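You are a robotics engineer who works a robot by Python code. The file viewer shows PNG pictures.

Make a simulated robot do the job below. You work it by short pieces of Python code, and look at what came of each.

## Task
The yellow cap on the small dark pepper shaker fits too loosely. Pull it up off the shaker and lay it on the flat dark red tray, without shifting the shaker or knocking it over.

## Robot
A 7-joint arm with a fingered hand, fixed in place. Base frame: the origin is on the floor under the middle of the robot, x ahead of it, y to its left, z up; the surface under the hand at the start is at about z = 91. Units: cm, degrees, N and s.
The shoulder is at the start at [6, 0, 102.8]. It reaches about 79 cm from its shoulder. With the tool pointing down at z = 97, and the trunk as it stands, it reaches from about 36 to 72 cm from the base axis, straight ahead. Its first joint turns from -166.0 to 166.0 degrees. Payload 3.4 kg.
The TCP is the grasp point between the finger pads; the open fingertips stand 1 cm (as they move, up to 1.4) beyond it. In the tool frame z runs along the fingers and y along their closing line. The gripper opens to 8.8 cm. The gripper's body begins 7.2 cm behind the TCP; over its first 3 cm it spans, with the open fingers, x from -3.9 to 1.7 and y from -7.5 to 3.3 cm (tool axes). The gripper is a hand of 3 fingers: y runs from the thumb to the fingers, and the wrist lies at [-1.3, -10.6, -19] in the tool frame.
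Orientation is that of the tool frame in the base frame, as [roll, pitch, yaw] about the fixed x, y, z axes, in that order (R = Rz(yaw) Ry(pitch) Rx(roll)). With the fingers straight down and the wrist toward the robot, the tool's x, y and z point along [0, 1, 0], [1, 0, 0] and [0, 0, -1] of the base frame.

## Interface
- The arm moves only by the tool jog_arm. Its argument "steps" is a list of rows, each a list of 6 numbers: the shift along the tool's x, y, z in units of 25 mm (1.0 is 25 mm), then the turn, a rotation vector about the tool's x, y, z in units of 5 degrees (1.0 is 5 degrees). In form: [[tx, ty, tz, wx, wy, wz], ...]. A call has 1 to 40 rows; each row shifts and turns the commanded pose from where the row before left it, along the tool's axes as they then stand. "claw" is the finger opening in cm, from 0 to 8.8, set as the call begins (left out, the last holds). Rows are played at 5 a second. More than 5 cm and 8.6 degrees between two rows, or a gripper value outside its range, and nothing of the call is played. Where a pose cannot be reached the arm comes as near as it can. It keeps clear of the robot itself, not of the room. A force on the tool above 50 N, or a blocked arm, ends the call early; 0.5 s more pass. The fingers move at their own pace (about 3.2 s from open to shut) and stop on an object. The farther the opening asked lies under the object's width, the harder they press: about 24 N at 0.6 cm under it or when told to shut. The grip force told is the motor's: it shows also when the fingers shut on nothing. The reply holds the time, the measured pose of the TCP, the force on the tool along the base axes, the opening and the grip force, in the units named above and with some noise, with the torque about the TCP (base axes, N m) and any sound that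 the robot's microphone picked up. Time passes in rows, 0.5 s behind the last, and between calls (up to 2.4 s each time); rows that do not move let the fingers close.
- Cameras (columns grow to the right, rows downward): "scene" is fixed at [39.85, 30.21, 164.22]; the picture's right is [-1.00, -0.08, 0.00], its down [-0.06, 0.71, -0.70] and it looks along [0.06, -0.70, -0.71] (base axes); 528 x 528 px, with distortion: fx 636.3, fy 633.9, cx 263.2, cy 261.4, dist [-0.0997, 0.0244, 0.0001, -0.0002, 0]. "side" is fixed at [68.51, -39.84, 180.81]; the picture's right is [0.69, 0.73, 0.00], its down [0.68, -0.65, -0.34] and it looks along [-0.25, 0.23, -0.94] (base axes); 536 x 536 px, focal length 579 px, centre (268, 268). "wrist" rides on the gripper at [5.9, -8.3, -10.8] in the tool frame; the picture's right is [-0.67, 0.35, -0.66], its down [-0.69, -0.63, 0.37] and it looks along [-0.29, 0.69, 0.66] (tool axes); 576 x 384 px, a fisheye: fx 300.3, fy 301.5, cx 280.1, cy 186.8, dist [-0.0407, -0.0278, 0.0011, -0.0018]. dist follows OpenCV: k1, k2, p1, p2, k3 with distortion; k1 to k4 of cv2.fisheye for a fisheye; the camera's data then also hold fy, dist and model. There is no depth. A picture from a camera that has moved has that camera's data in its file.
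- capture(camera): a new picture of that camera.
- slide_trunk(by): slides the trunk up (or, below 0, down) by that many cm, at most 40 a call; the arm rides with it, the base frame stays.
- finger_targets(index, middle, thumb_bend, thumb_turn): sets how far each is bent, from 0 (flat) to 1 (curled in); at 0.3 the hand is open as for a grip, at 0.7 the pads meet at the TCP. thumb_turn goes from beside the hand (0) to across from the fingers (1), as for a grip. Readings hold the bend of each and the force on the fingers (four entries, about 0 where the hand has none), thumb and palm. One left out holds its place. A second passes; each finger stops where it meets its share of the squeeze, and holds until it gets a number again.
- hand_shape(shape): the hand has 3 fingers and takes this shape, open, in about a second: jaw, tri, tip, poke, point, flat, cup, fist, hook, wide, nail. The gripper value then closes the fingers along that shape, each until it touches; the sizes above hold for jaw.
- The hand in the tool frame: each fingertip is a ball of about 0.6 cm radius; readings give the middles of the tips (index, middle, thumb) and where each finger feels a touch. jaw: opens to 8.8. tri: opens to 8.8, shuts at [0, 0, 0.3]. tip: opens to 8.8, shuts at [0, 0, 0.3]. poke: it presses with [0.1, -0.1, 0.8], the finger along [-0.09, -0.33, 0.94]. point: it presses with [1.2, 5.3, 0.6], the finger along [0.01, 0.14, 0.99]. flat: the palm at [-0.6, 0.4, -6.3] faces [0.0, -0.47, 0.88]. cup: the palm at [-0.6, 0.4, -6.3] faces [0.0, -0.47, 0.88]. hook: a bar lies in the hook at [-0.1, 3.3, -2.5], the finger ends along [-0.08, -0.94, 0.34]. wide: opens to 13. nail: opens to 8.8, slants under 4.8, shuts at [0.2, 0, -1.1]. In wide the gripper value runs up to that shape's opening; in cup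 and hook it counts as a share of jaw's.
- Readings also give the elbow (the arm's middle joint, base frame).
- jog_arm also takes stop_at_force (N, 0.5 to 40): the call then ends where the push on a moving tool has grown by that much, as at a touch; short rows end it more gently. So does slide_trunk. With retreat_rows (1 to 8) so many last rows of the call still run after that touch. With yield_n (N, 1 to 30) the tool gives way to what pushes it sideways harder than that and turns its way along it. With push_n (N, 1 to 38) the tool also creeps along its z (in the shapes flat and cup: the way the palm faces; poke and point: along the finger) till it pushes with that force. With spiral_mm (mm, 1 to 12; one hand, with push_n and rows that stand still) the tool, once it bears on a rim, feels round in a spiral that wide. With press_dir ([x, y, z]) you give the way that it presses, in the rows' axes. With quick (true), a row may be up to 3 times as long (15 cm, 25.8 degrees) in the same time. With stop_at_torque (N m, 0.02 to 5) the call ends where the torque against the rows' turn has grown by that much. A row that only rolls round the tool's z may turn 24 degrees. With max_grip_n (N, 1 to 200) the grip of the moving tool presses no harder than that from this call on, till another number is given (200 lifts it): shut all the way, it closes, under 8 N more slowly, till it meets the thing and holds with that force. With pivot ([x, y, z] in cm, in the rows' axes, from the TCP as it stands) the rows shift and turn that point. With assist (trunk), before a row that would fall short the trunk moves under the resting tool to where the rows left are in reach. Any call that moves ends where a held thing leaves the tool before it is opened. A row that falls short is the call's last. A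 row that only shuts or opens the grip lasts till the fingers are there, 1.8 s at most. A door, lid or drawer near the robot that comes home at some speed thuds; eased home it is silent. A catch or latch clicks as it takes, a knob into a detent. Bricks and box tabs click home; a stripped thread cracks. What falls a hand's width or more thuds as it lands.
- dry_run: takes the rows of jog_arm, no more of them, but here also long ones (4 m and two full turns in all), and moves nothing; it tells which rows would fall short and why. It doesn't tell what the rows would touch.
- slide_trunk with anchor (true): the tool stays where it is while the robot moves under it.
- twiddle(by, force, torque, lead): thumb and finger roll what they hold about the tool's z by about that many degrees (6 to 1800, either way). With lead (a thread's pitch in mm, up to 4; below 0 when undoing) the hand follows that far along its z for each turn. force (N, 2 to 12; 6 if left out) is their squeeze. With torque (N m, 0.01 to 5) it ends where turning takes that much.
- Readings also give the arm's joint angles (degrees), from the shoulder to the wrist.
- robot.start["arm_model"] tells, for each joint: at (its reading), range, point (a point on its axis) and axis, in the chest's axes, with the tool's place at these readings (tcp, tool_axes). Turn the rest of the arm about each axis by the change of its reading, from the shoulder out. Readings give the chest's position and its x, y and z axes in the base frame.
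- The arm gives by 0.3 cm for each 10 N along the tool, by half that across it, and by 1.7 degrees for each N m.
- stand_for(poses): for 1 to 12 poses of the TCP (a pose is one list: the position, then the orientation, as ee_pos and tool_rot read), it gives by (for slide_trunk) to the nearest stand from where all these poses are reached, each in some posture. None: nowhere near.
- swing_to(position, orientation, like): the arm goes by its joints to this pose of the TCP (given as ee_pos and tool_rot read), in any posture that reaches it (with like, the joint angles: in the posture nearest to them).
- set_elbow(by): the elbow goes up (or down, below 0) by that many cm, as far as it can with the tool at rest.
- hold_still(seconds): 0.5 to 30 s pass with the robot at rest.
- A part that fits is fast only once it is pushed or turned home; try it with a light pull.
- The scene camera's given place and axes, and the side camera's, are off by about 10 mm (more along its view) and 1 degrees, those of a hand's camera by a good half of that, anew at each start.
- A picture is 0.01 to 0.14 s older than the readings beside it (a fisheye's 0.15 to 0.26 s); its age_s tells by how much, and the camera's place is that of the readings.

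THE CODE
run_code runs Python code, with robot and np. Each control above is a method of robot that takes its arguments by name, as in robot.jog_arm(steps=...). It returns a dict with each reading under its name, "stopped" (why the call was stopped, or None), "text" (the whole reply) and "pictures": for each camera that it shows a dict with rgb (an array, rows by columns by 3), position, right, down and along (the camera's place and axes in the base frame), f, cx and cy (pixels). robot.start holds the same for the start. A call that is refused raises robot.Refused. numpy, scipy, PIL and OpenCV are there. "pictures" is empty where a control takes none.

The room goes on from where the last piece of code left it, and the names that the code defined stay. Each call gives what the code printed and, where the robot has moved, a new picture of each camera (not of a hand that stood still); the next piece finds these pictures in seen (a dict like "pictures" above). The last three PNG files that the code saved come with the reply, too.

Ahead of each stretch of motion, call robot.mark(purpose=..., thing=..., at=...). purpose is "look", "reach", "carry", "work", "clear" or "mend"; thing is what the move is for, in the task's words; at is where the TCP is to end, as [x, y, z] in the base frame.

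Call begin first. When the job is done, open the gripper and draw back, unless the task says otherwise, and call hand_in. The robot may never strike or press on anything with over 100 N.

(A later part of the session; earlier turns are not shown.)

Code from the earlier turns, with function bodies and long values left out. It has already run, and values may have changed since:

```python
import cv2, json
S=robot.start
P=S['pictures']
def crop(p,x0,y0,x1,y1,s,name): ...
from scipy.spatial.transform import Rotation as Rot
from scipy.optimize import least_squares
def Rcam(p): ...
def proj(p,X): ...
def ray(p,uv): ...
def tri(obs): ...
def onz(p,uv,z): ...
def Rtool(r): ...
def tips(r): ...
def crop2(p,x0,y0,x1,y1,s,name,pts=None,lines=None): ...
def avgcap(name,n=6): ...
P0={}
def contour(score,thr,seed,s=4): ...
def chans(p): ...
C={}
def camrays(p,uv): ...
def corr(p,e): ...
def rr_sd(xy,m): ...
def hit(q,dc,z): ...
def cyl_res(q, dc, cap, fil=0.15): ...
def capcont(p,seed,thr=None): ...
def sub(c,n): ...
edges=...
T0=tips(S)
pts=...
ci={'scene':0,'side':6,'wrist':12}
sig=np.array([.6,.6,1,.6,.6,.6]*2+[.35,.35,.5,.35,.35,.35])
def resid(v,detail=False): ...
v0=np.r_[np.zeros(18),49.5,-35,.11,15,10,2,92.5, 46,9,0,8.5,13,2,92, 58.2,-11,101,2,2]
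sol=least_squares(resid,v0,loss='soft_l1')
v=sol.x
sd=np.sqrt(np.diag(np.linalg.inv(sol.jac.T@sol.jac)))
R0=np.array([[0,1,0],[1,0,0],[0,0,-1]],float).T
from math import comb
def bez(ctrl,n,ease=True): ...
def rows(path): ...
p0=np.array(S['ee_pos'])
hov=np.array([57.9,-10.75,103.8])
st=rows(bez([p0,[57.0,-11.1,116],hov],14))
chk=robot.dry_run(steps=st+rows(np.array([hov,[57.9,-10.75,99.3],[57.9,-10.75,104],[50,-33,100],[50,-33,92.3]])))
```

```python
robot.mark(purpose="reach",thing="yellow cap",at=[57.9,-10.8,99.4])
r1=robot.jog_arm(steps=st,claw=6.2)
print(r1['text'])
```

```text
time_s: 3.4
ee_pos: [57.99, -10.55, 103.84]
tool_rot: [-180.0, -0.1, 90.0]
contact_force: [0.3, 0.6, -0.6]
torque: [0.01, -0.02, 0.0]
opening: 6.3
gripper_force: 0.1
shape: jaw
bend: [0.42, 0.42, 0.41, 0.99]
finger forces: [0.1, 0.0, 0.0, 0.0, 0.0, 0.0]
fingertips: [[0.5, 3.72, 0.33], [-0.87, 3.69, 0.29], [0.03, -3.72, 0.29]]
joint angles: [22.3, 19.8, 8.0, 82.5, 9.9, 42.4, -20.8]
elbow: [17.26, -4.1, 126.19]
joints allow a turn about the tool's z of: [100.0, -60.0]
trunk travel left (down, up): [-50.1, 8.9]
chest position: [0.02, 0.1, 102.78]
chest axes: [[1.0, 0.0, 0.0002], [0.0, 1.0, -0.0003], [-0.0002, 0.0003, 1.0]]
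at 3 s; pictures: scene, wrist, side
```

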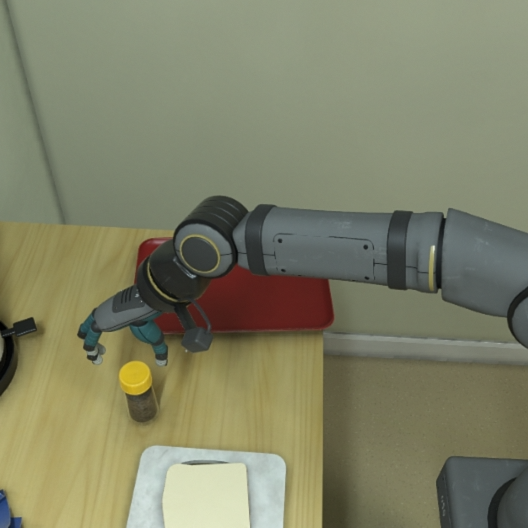

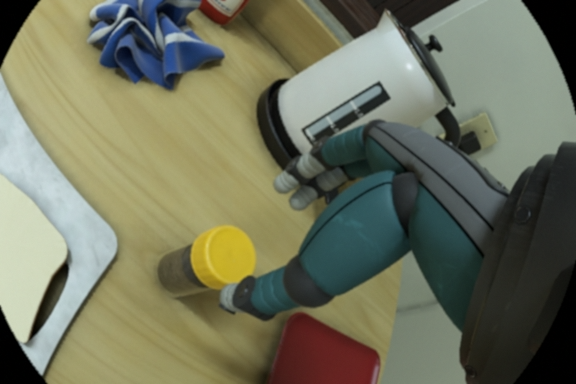

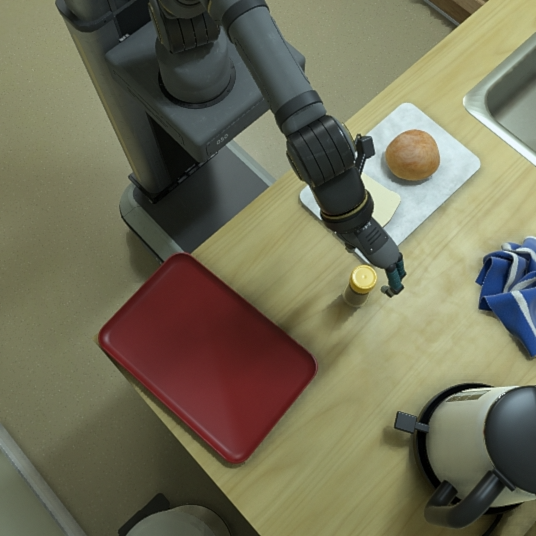

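```python
P1={}
for k in P: P1[k],ps=avgcap(k,4)
print({a:b for a,b in ps[-1].items() if a!='pictures'})
print({a:b for a,b in P1['wrist'].items() if a!='rgb'}, seen['wrist']['position'])
print(Rtool(S).T@(P0['wrist']['position']-S['ee_pos']),Rtool(r1).T@(P1['wrist']['position']-r1['ee_pos']))
T1=tips(r1); print(T1)
def cc(k,p): return corr(p,v[ci[k]:ci[k]+6])
def caplines(q,cap):
    a=np.linspace(0,2*np.pi,60); x,y,z,r,h=cap
    return [proj(q,np.c_[x+r*np.cos(a),y+r*np.sin(a),zz+0*a]) for zz in(z,z-h)]
def balls(q,T,r=.6):
    o=[]
    for X in T:
        d=X-q['position']; d/=np.linalg.norm(d); e1=np.cross(d,[0,0,1]); e1/=np.linalg.norm(e1); e2=np.cross(d,e1)
        a=np.linspace(0,2*np.pi,40)[:,None]; o.append(proj(q,X+r*(np.cos(a)*e1+np.sin(a)*e2)))
    return o
for k,n,box,s in [('scene','a',(70,320,185,430),9),('side','b',(335,245,415,320),12),('wrist','c',(150,140,340,330),5)]:
    q=cc(k,P1[k]); crop2(P1[k],*box,s,n+'.png',pts=proj(q,T1),lines=caplines(q,v[32:37])+balls(q,T1))
```

```text
{'stopped': None, 'text': 'taken', 'taken': ''}
{'position': array([ 49.51,  -4.65, 114.67]), 'right': array([ 0.35, -0.67,  0.66]), 'down': array([-0.63, -0.69, -0.37]), 'along': array([ 0.69, -0.29, -0.66]), 'f': 300.3, 'cx': 280.1, 'cy': 186.8, 'fy': 301.5, 'dist': array([-0.04, -0.03,  0.  , -0.  ]), 'model': 'fisheye', 'age_s': 0.177} [ 49.51  -4.65 114.67]
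[  5.98  -8.34 -10.81] [  5.92  -8.48 -10.82]
[[ 61.71 -10.05 103.51]
 [ 61.68 -11.42 103.55]
 [ 54.27 -10.52 103.55]]
at 3 s; pictures: a.png, b.png, c.png
```

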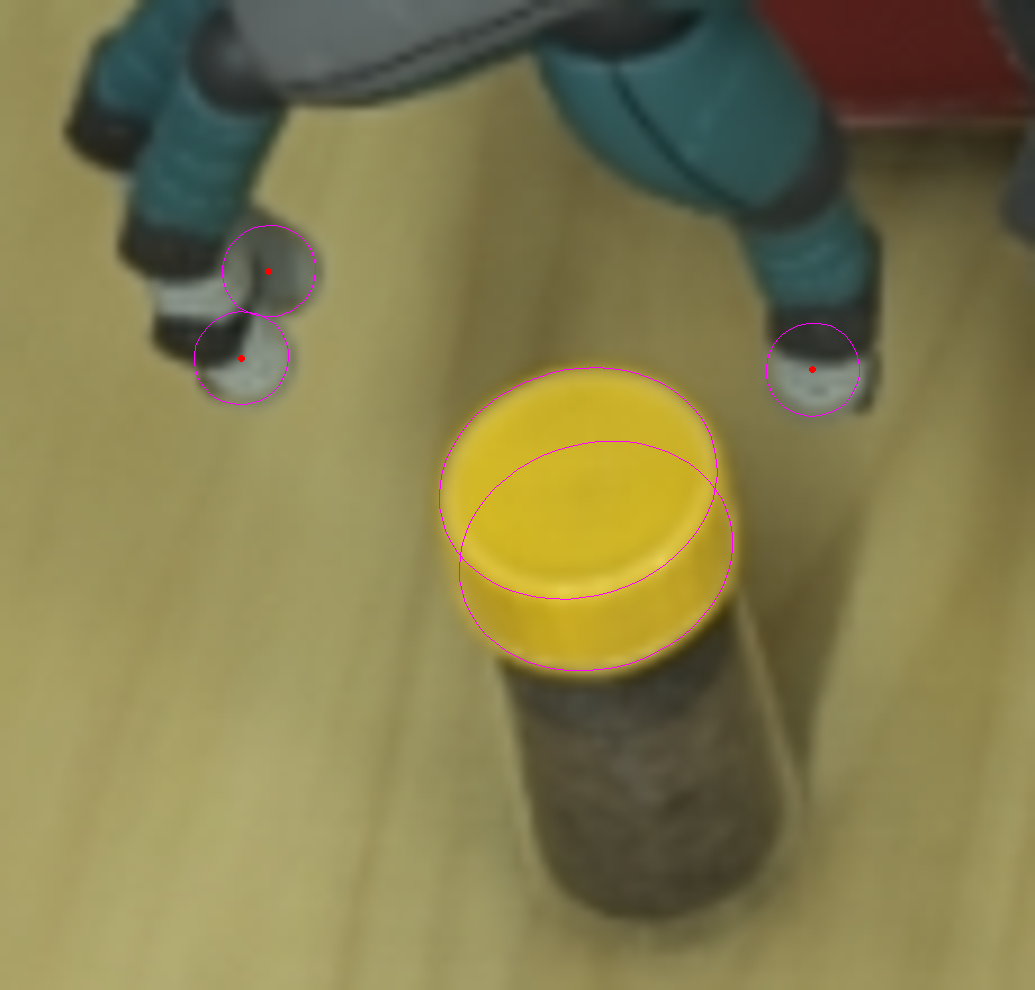

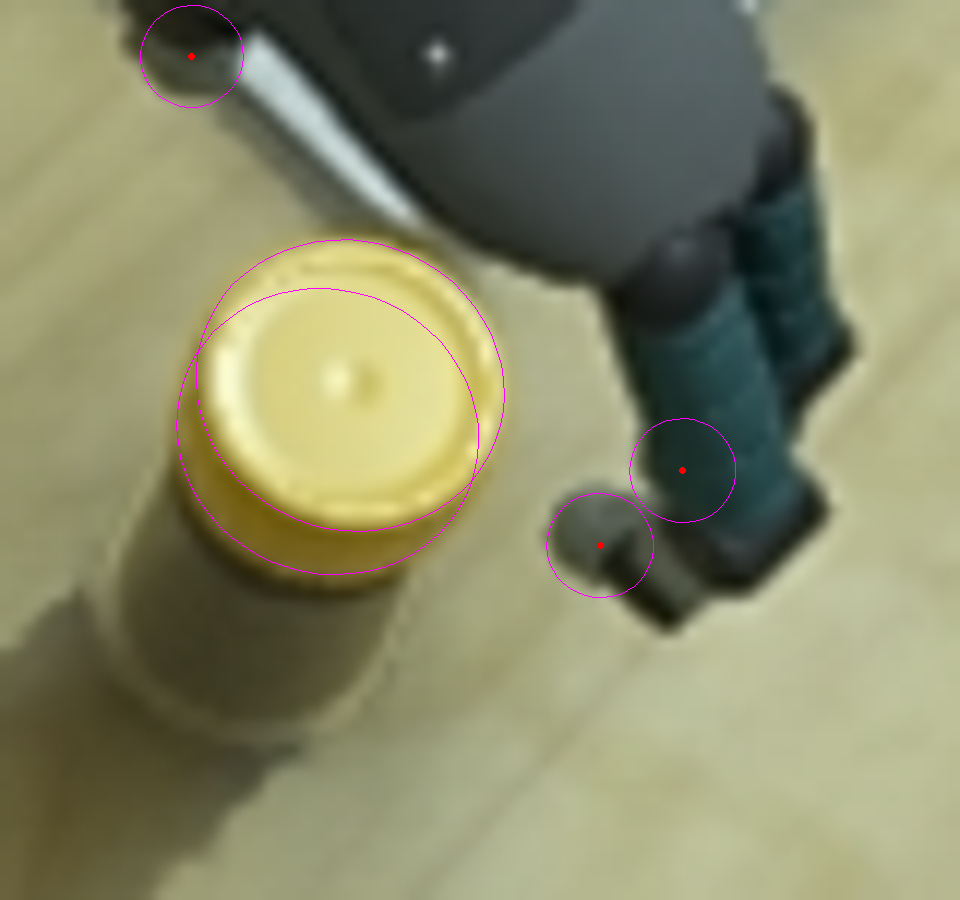

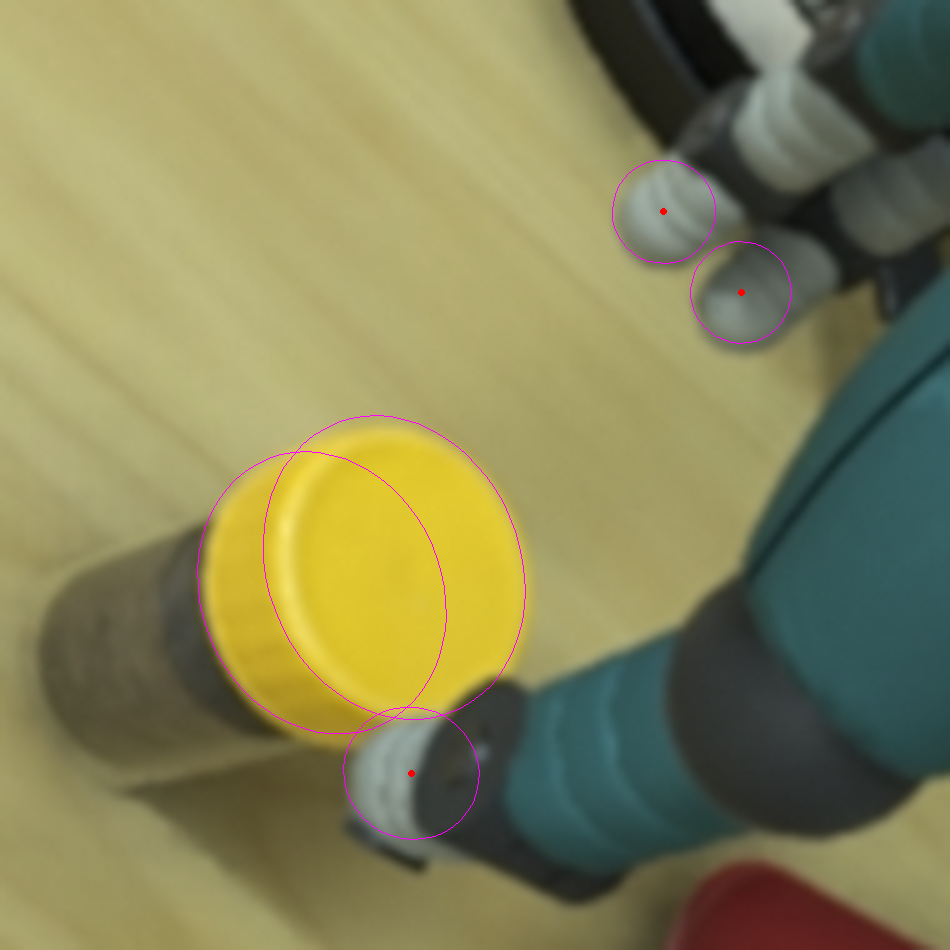

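```python
off=np.array([5.93,-8.34,-10.81])
def tcp_w(p): return np.array(p['position'])-R0@off
def tipsw(r,p): return np.array(r['fingertips'])@R0.T+tcp_w(p)
T0=tipsw(S,P0['wrist']); T1=tipsw(r1,P1['wrist']); print(tcp_w(P0['wrist']),tcp_w(P1['wrist']))
def px(box,s,u,v): return (box[0]+u/s-.5,box[1]+v/s-.5)
pts=[('scene',P0['scene'],T0[0],(291.9,199.9),1),('scene',P0['scene'],T0[2],(386.6,201.3),1),
 ('wrist',P0['wrist'],T0[0],(289.5,170.8),1.5),('wrist',P0['wrist'],T0[1],(304.5,187),1.5),('wrist',P0['wrist'],T0[2],(222,320.8),3),
 ('side',P0['side'],T0[1],(220.5,166),3),
 ('scene',P1['scene'],T1[0],px((70,320),9,248,360),.6),('scene',P1['scene'],T1[1],px((70,320),9,275,272),.6),('scene',P1['scene'],T1[2],px((70,320),9,818,369),.6),
 ('side',P1['side'],T1[1],px((335,245),12,597,535),.6),
 ('wrist',P1['wrist'],T1[0],px((150,140),5,669,211),1),('wrist',P1['wrist'],T1[1],px((150,140),5,746,298),1),('wrist',P1['wrist'],T1[2],px((150,140),5,413,782),2)]
def capedge(k,p,cap,n=72,w=4):
    # strongest fall of yellow saturation along the outline's normal
    q=cc(k,p); L=np.vstack(caplines(q,cap)).astype(np.float32); H=cv2.convexHull(L)[:,0,:].astype(float); c=H.mean(0)
    ang=np.arctan2(*(H-c).T[::-1]); rad=np.linalg.norm(H-c,axis=1)
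    r,g,b=chans(p); t=((r-b)).astype(np.float32)
    from scipy.ndimage import map_coordinates
    o=[]
    for a in np.linspace(-np.pi,np.pi,n,endpoint=False):
        r0=np.interp(a,ang,rad,period=2*np.pi); s=np.linspace(r0-w,r0+w,81); xy=c+s[:,None]*[np.cos(a),np.sin(a)]
        f=map_coordinates(t,[xy[:,1],xy[:,0]],order=3); gr=np.maximum(-np.gradient(f),0)**2
        o.append((xy*gr[:,None]).sum(0)/gr.sum())
    return np.array(o)
edges=[e for e in edges if e[2]!='cap']
cap=v[32:37].copy(); cap[3]=1.92; cap[4]=1.95
for k in P0:
    e=capedge(k,P0[k],cap,40,3); edges.append((k,P0[k],'cap',camrays(P0[k],e)))
e=capedge('wrist',P1['wrist'],cap,80,6); e=e[~((e[:,0]>216)&(e[:,1]>270))]; edges.append(('wrist',P1['wrist'],'cap',camrays(P1['wrist'],e)))
r,g,b=chans(P1['wrist']); t=contour(r-g,30,(320,360)); t=t[t[:,1]<378]; edges.append(('wrist',P1['wrist'],'tray',camrays(P1['wrist'],sub(t,40))))
sol=least_squares(resid,v,loss='soft_l1'); v=sol.x
resid(v,True); sd=np.sqrt(np.diag(np.linalg.inv(sol.jac.T@sol.jac)))
for a,b in[(0,6),(6,12),(12,18),(18,25),(25,32),(32,37)]: print(v[a:b],sd[a:b])
for k,n,box,s in [('scene','a',(70,320,185,430),9),('side','b',(335,245,415,320),12),('wrist','c',(150,140,340,330),5)]:
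    q=cc(k,P1[k]); crop2(P1[k],*box,s,n+'.png',pts=proj(q,T1),lines=caplines(q,v[32:37])+balls(q,T1)+caplines(q,[v[32],v[33],91,2.0,0]))
```

```text
[ 35.28 -20.03 121.74] [ 57.85 -10.58 103.86]
scene tray 0.01 0.05
scene board -0.045 0.032
wrist tray -0.004 0.062
wrist board 0.079 0.06
side tray 0.007 0.039
side board -0.033 0.042
scene cap -0.001 0.016
wrist cap -0.029 0.033
side cap 0.038 0.044
wrist cap -0.003 0.016
wrist tray -0.022 0.069
scene [-0.34 -0.07]
scene [ 0.08 -0.19]
wrist [ 0.83 -1.26]
wrist [ 0.2  -0.73]
wrist [2.03 1.02]
side [-1.43 -0.4 ]
scene [-0.21  0.1 ]
scene [-0.17  0.19]
scene [0.15 0.34]
side [ 0.24 -0.12]
wrist [-0.25  1.48]
wrist [-0.12  0.27]
wrist [0.82 0.99]
[-0.37  0.36 -0.87 -0.64  0.9  -0.33] [0.35 0.3  0.2  0.24 0.28 0.14]
[ 0.18 -0.01  1.51 -0.1  -0.21 -0.05] [0.41 0.38 0.3  0.28 0.27 0.23]
[ 0.16  0.37 -0.08 -0.16  0.63 -0.36] [0.05 0.06 0.11 0.15 0.12 0.2 ]
[ 48.66 -34.24   0.12  14.94   9.92   2.47  92.01] [0.12 0.13 0.   0.06 0.06 0.21 0.14]
[47.82  8.03  0.    9.06 14.1   1.99 91.56] [0.1  0.13 0.01 0.05 0.09 0.31 0.16]
[ 57.84 -10.93 100.     1.88   1.91] [0.05 0.05 0.08 0.02 0.08]
at 3 s; pictures: a.png, b.png, c.png
```

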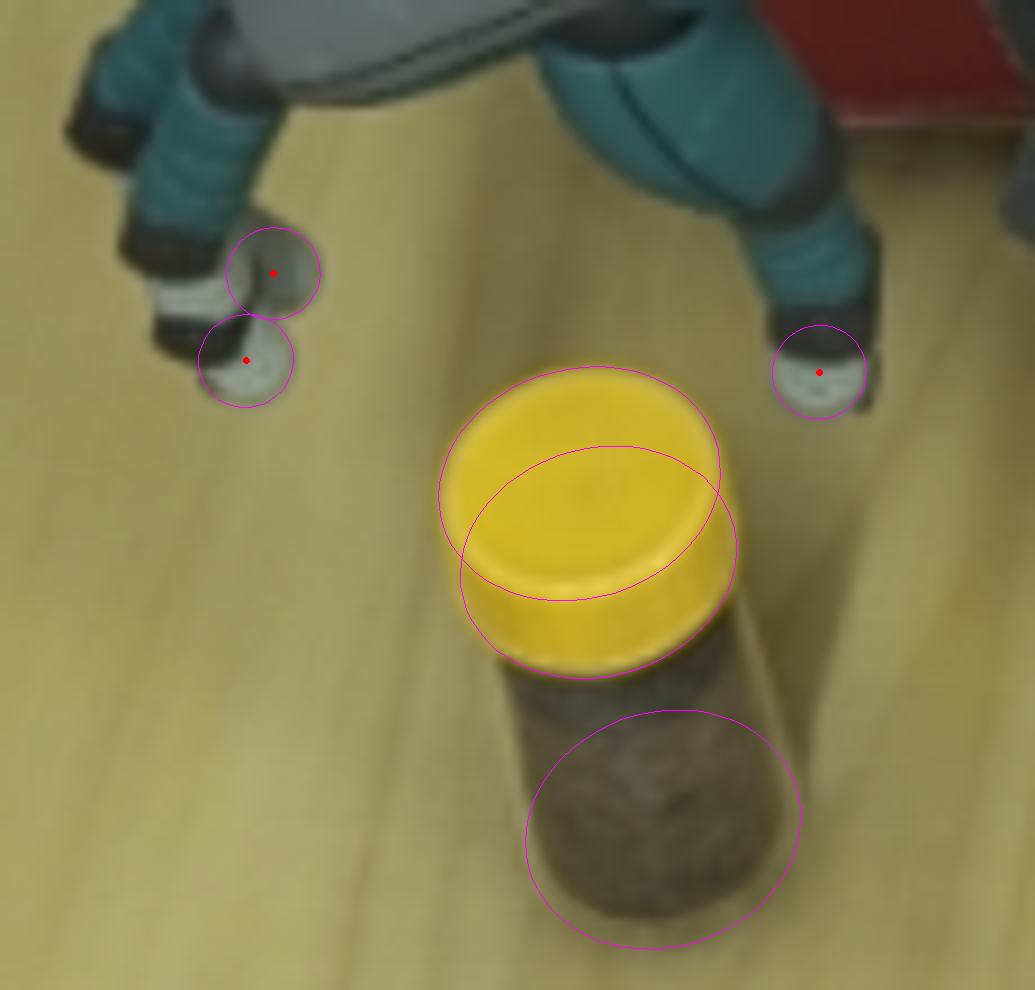

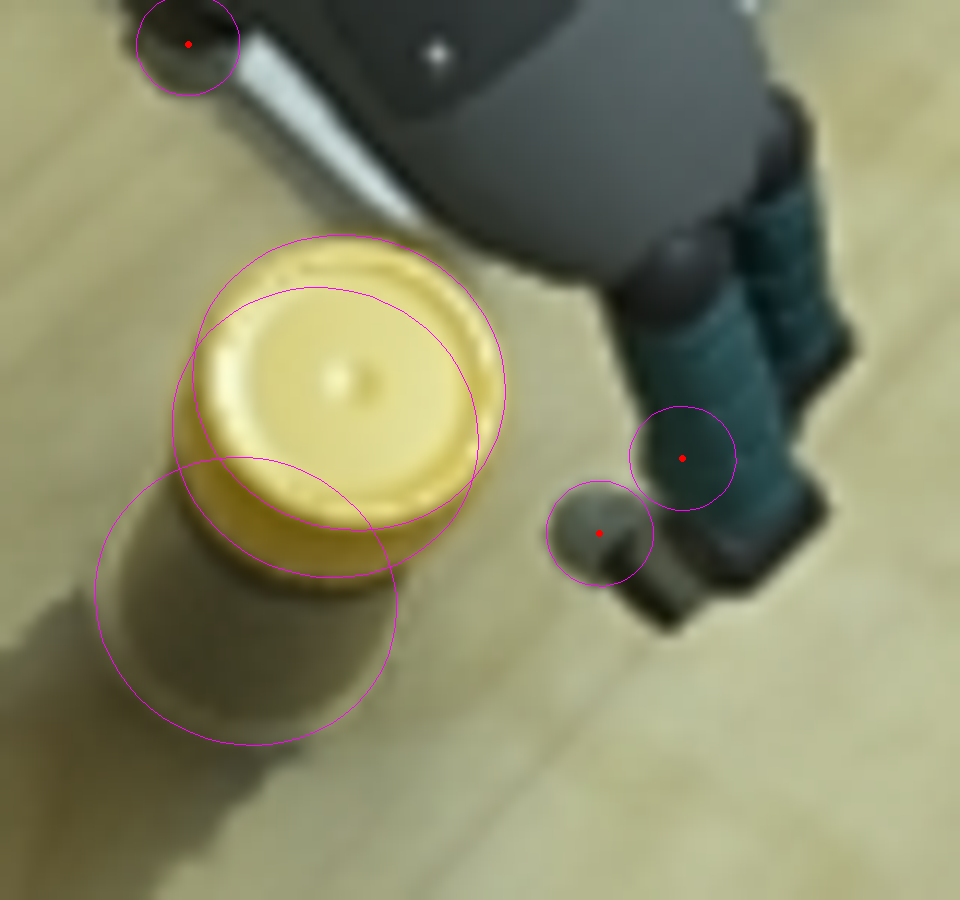

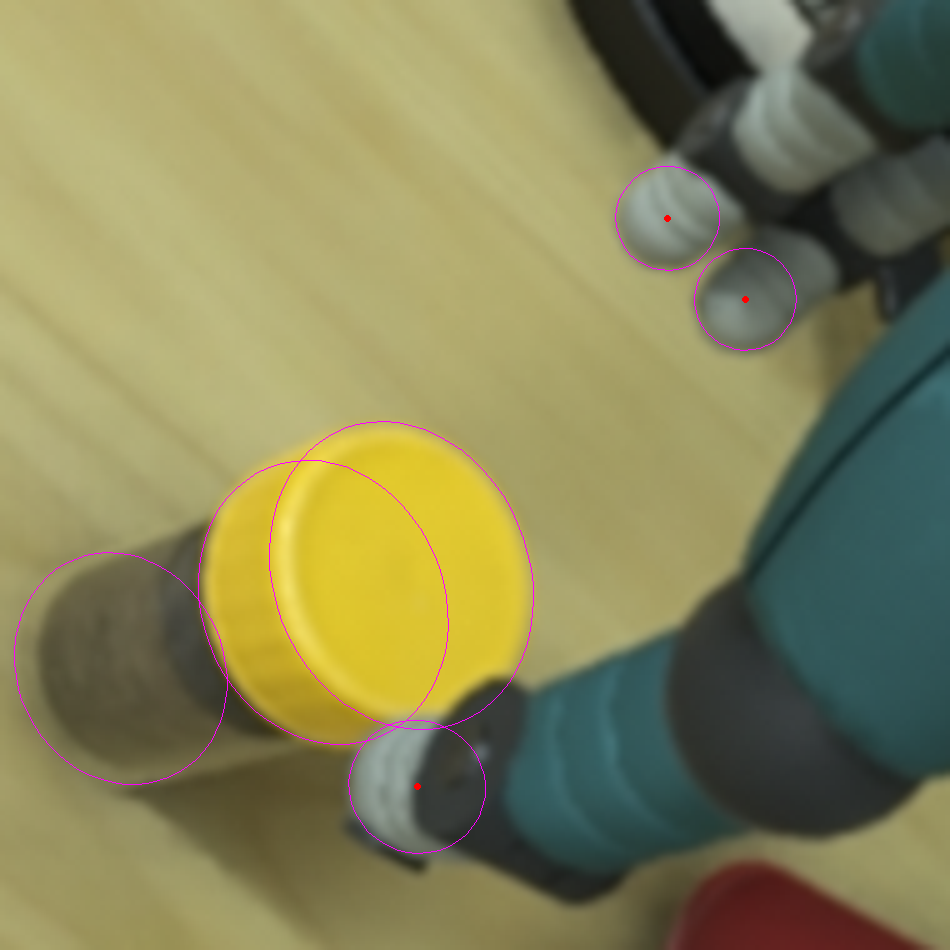

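```python
cap0=v[32:37].copy()
g=np.array([57.80,-10.78,99.35])
cur=tcp_w(P1['wrist'])
robot.mark(purpose="reach",thing="yellow cap",at=g.tolist())
r2=robot.jog_arm(steps=rows(bez([cur,[g[0],g[1],102],g],7)),claw=5.2)
print(r2['text'])
P2={k:avgcap(k,3)[0] for k in P}
print(tcp_w(P2['wrist'])); T2=tipsw(r2,P2['wrist']); print(T2, np.hypot(*(T2[:,:2]-cap0[:2]).T))
for k,n,box,s in [('scene','a',(70,320,185,430),9),('side','b',(335,245,415,320),12),('wrist','c',(160,130,350,320),5)]:
    q=cc(k,P2[k]); crop2(P2[k],*box,s,n+'.png',pts=proj(q,T2),lines=caplines(q,cap0)+balls(q,T2))
```

```text
time_s: 5.1
ee_pos: [57.99, -10.76, 99.43]
tool_rot: [-180.0, -0.1, 90.0]
contact_force: [0.1, -0.1, 0.3]
torque: [0.01, 0.01, 0.0]
opening: 5.1
gripper_force: 0.1
shape: jaw
bend: [0.47, 0.47, 0.47, 0.99]
finger forces: [0.0, 0.0, 0.0, 0.1, 0.1, 0.0]
fingertips: [[0.48, 3.18, 0.22], [-0.92, 3.24, 0.3], [0.03, -3.29, 0.18]]
joint angles: [23.0, 21.7, 8.6, 88.3, 11.3, 34.9, -23.3]
elbow: [18.09, -4.44, 125.81]
joints allow a turn about the tool's z of: [110.0, -70.0]
trunk travel left (down, up): [-50.1, 8.9]
chest position: [0.02, 0.08, 102.67]
chest axes: [[1.0, 0.0, 0.0001], [0.0, 1.0, -0.0003], [-0.0001, 0.0003, 1.0]]
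[ 57.87 -10.86  99.51]
[[ 61.05 -10.38  99.29]
 [ 61.11 -11.78  99.21]
 [ 54.58 -10.83  99.33]] [3.26 3.38 3.26]
at 5 s; pictures: scene, wrist, side, a.png, b.png, c.png
```

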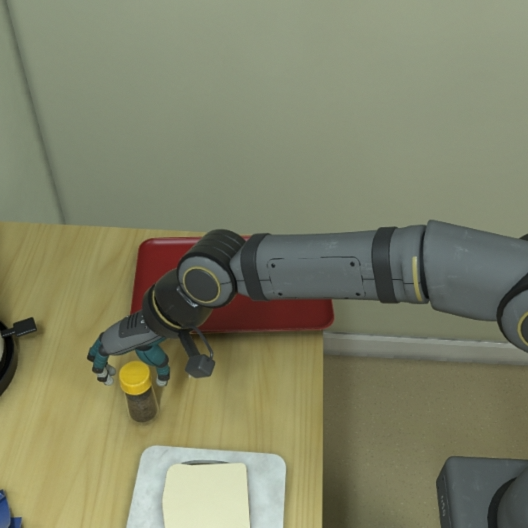

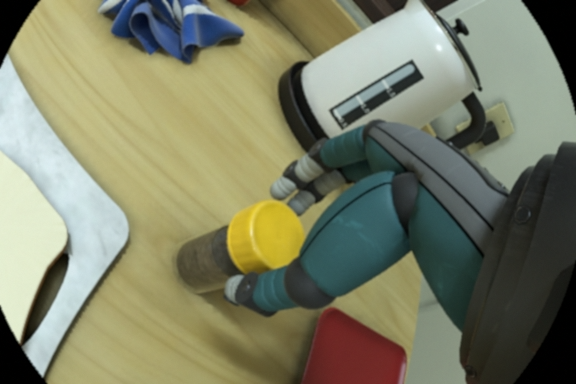

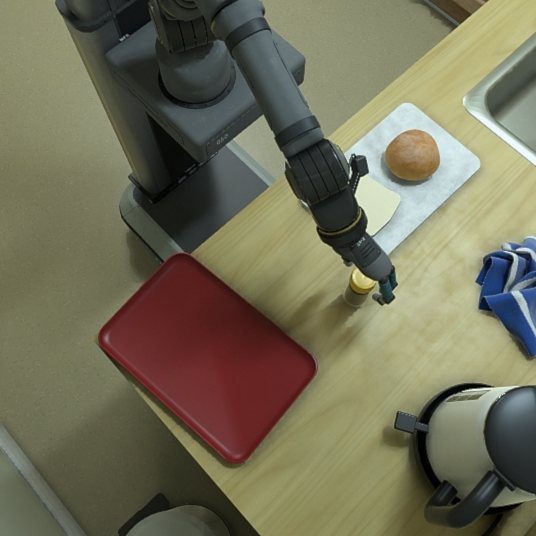

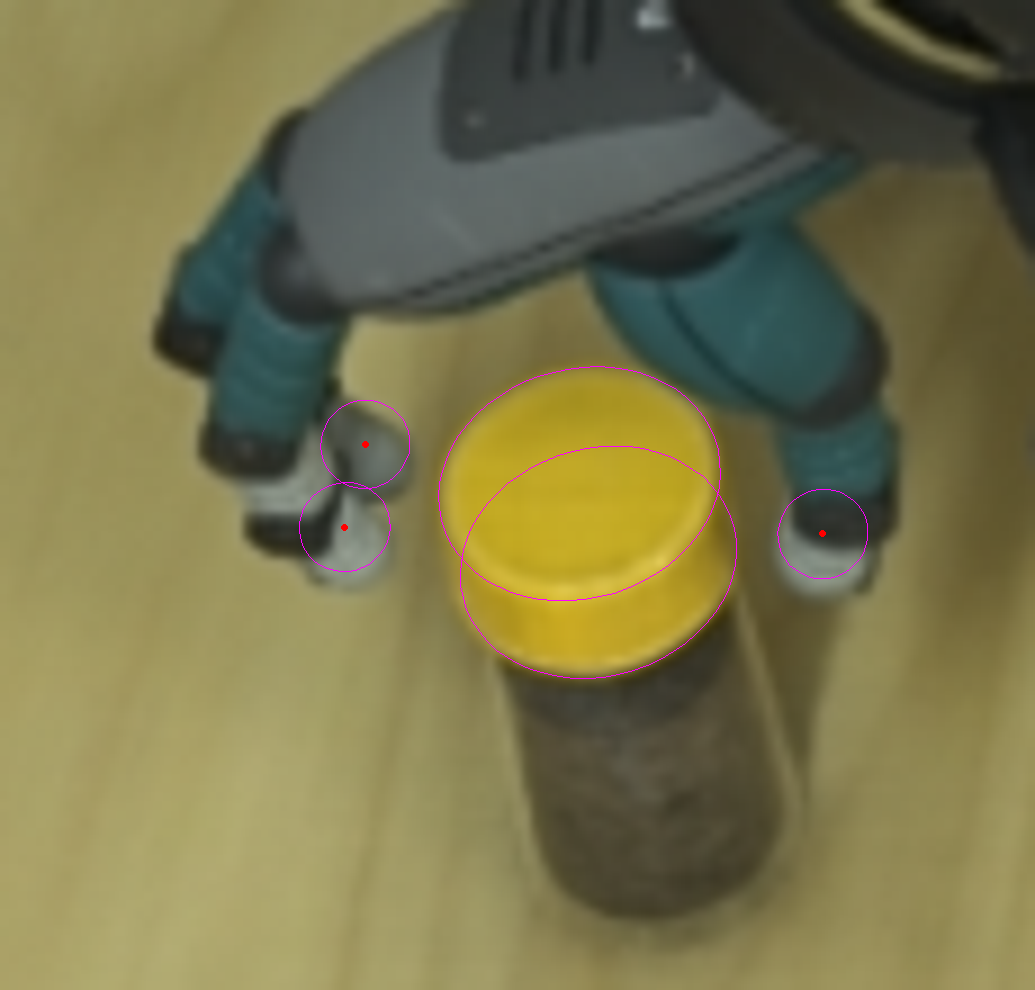

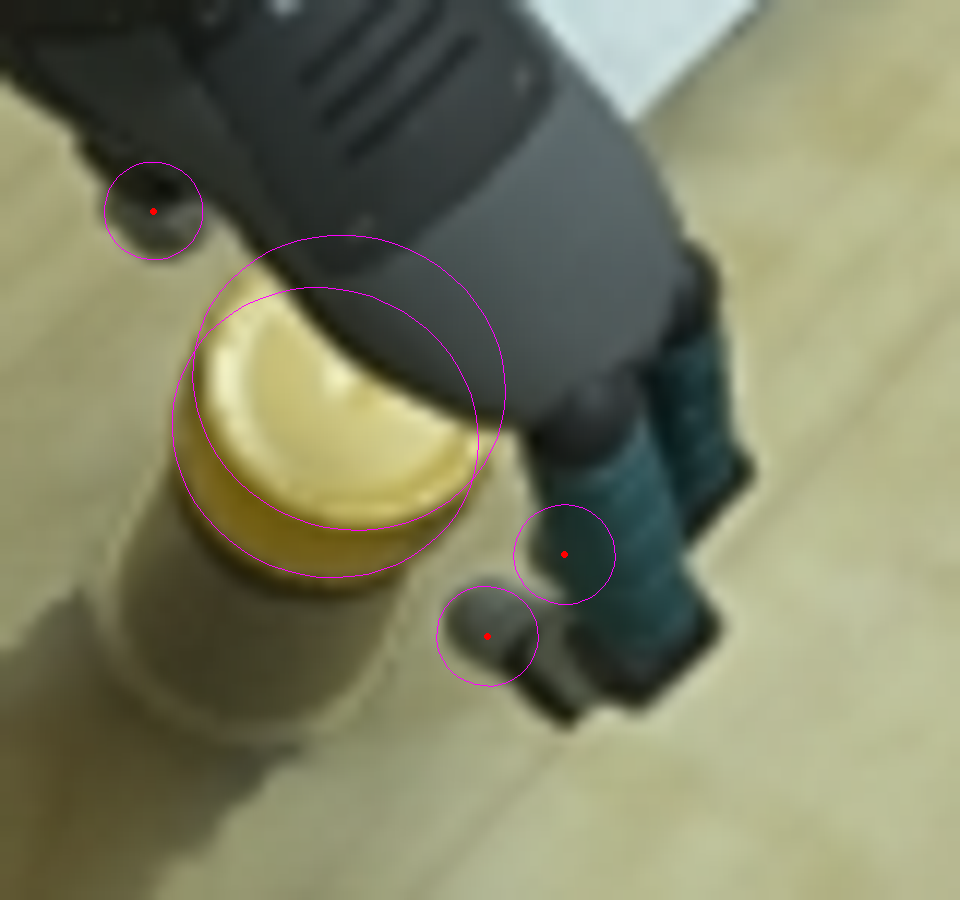

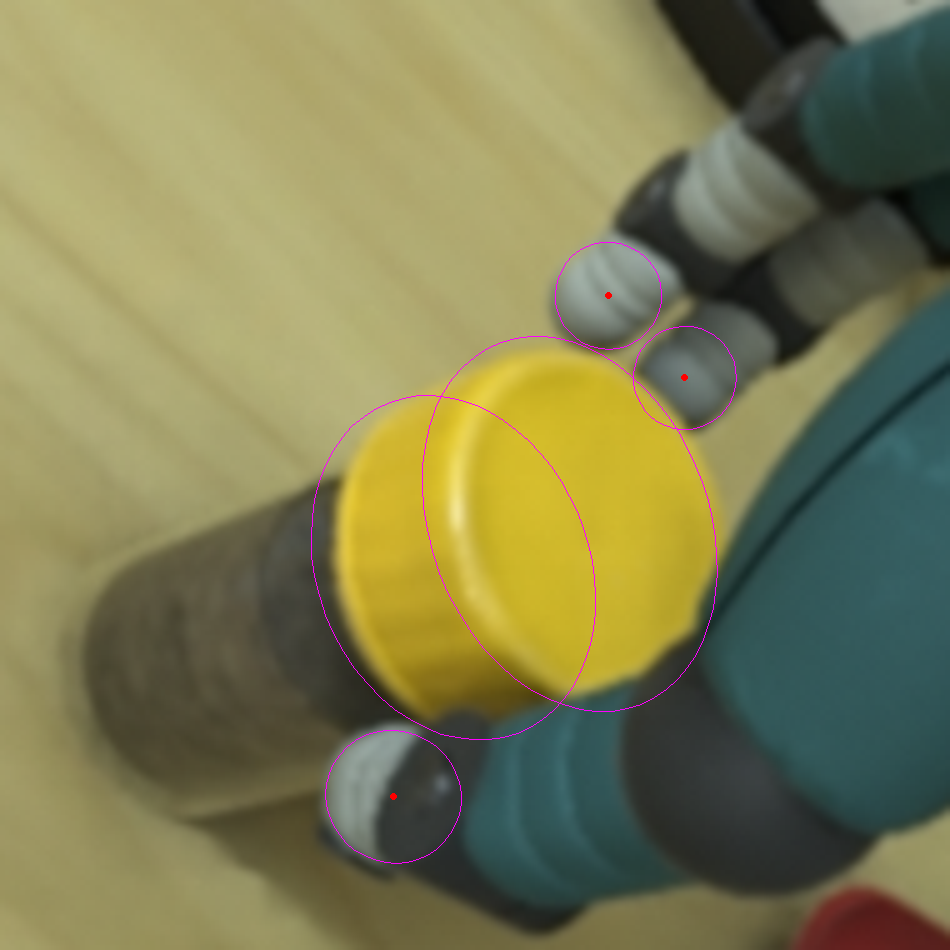

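```python
Z=[0,0,0,0,0,0]
r3=robot.jog_arm(steps=[Z]*2,claw=0,max_grip_n=5)
print(r3['text'])
P3={k:avgcap(k,3)[0] for k in P}
print(tcp_w(P3['wrist'])); T3=tipsw(r3,P3['wrist']); print(T3, np.hypot(*(T3[:,:2]-cap0[:2]).T))
for k,n,box,s in [('scene','a',(70,320,185,430),9),('side','b',(335,245,415,320),12),('wrist','c',(160,130,350,320),5)]:
    q=cc(k,P3[k]); crop2(P3[k],*box,s,n+'.png',pts=proj(q,T3),lines=caplines(q,cap0)+caplines(q,[cap0[0],cap0[1],91,2.0,0]))
```

```text
time_s: 6.6
ee_pos: [57.98, -10.77, 99.42]
tool_rot: [-180.0, -0.1, 90.0]
contact_force: [0.5, 0.2, -0.4]
mean force: [-0.05, -0.08, 0.03]
torque: [-0.03, 0.0, 0.01]
opening: 3.3
gripper_force: 5.2
shape: jaw
bend: [0.56, 0.55, 0.54, 1.0]
finger forces: [2.6, 2.1, 0.0, 0.1, 4.8, 0.0]
fingertips: [[0.51, 2.09, 0.33], [-0.92, 2.2, 0.33], [-0.01, -2.35, 0.26]]
touch: [[0.45, 1.86, 0.29], [-0.72, 1.72, 0.29], [-0.05, -1.94, 0.25]]
joint angles: [23.0, 21.7, 8.5, 88.4, 11.3, 34.8, -23.3]
elbow: [18.09, -4.44, 125.81]
joints allow a turn about the tool's z of: [110.0, -70.0]
trunk travel left (down, up): [-50.1, 8.9]
chest position: [0.01, 0.08, 102.67]
chest axes: [[1.0, 0.0, 0.0002], [0.0, 1.0, -0.0003], [-0.0002, 0.0003, 1.0]]
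[ 57.86 -10.86  99.5 ]
[[ 59.95 -10.35  99.17]
 [ 60.06 -11.78  99.17]
 [ 55.51 -10.87  99.24]] [2.19 2.38 2.33]
at 7 s; pictures: scene, wrist, side, a.png, b.png, c.png
```

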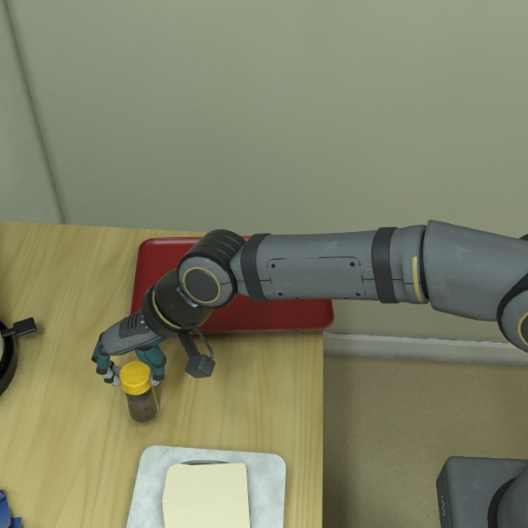

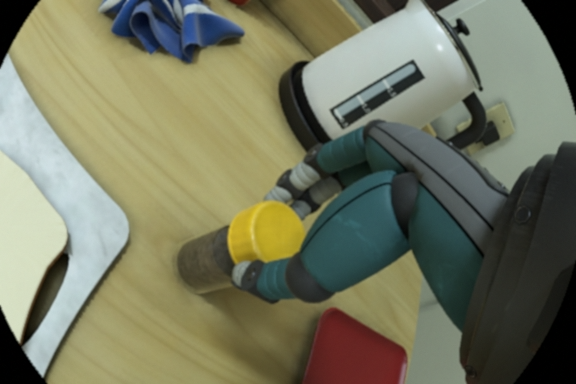

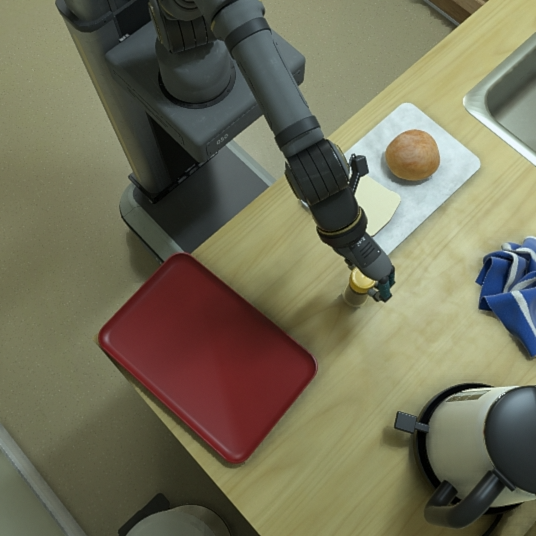

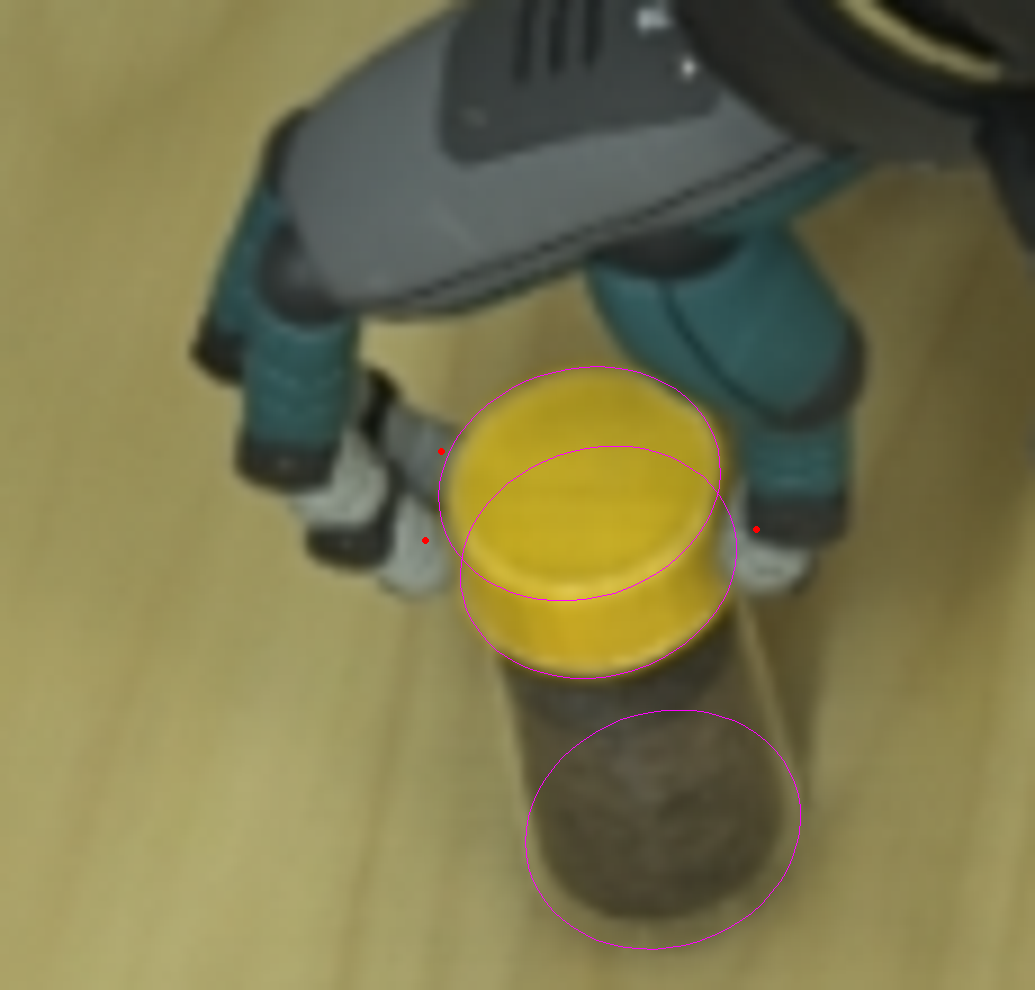

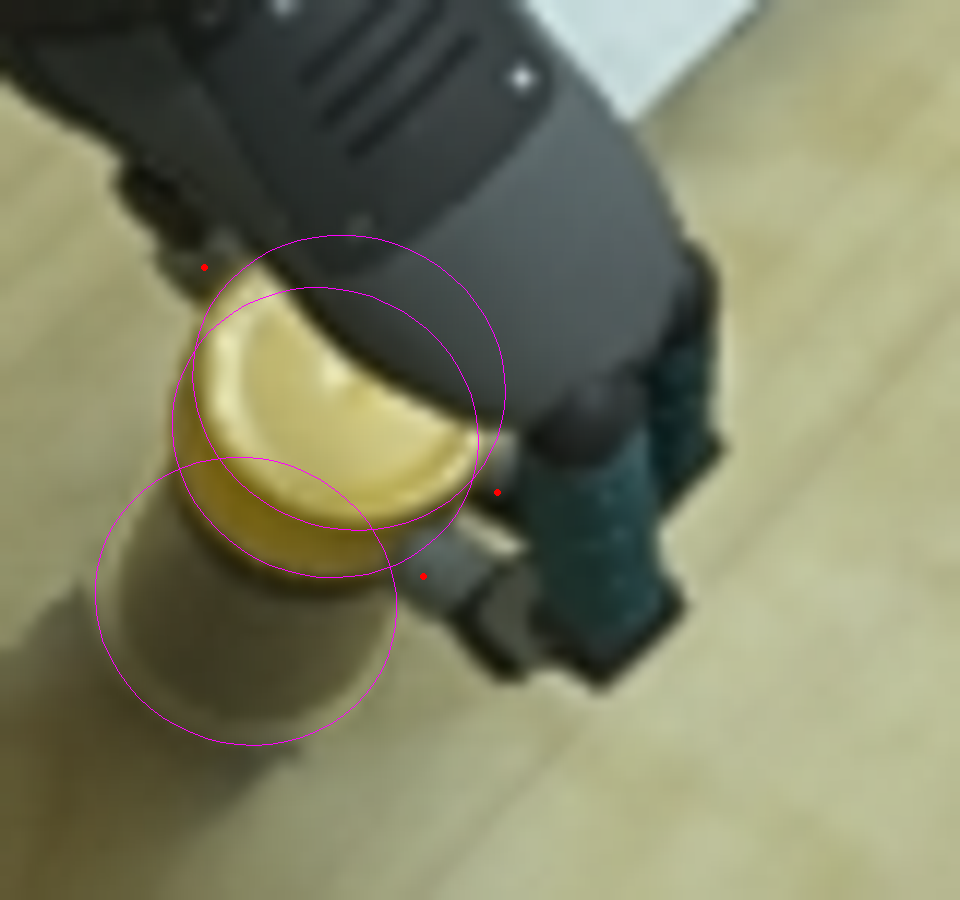

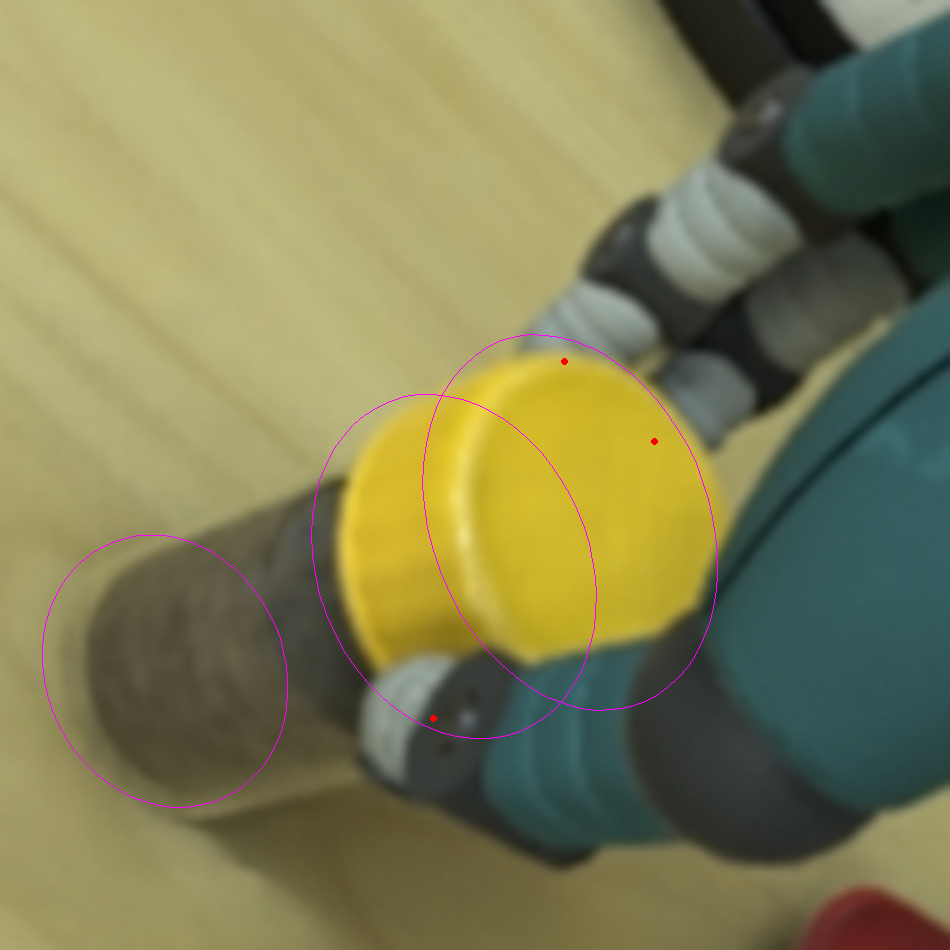

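```python
robot.mark(purpose="work",thing="yellow cap",at=[57.85,-10.8,103.0])
r4=robot.jog_arm(steps=[[0,0,-d/2.5,0,0,0] for d in (.1,.15,.2,.25,.3)])
print(r4['text'])
P4={k:avgcap(k,3)[0] for k in P}
for k,n,box,s in [('scene','a',(70,320,185,430),9),('wrist','c',(140,130,350,320),5)]:
    q=cc(k,P4[k]); crop2(P4[k],*box,s,n+'.png',lines=caplines(q,[cap0[0],cap0[1],91,2.0,0]))
```

```text
time_s: 8.2
ee_pos: [57.93, -10.75, 100.33]
tool_rot: [-180.0, -0.1, 90.0]
contact_force: [0.3, -0.2, 0.3]
torque: [0.05, 0.02, -0.02]
opening: 3.23
gripper_force: 5.0
shape: jaw
bend: [0.56, 0.55, 0.54, 1.0]
finger forces: [2.7, 2.1, 0.0, 0.0, 5.0, 0.0]
fingertips: [[0.51, 2.09, 0.33], [-0.92, 2.2, 0.33], [-0.01, -2.35, 0.26]]
touch: [[0.42, 1.69, 0.31], [-0.74, 1.82, 0.29], [-0.01, -2.0, 0.31]]
joint angles: [23.0, 21.1, 8.4, 87.2, 11.1, 36.6, -22.9]
elbow: [17.52, -4.44, 125.89]
joints allow a turn about the tool's z of: [110.0, -70.0]
trunk travel left (down, up): [-50.1, 8.9]
chest position: [0.01, 0.08, 102.67]
chest axes: [[1.0, 0.0, 0.0002], [0.0, 1.0, -0.0003], [-0.0002, 0.0003, 1.0]]
at 8 s; pictures: scene, wrist, side, a.png, c.png
```

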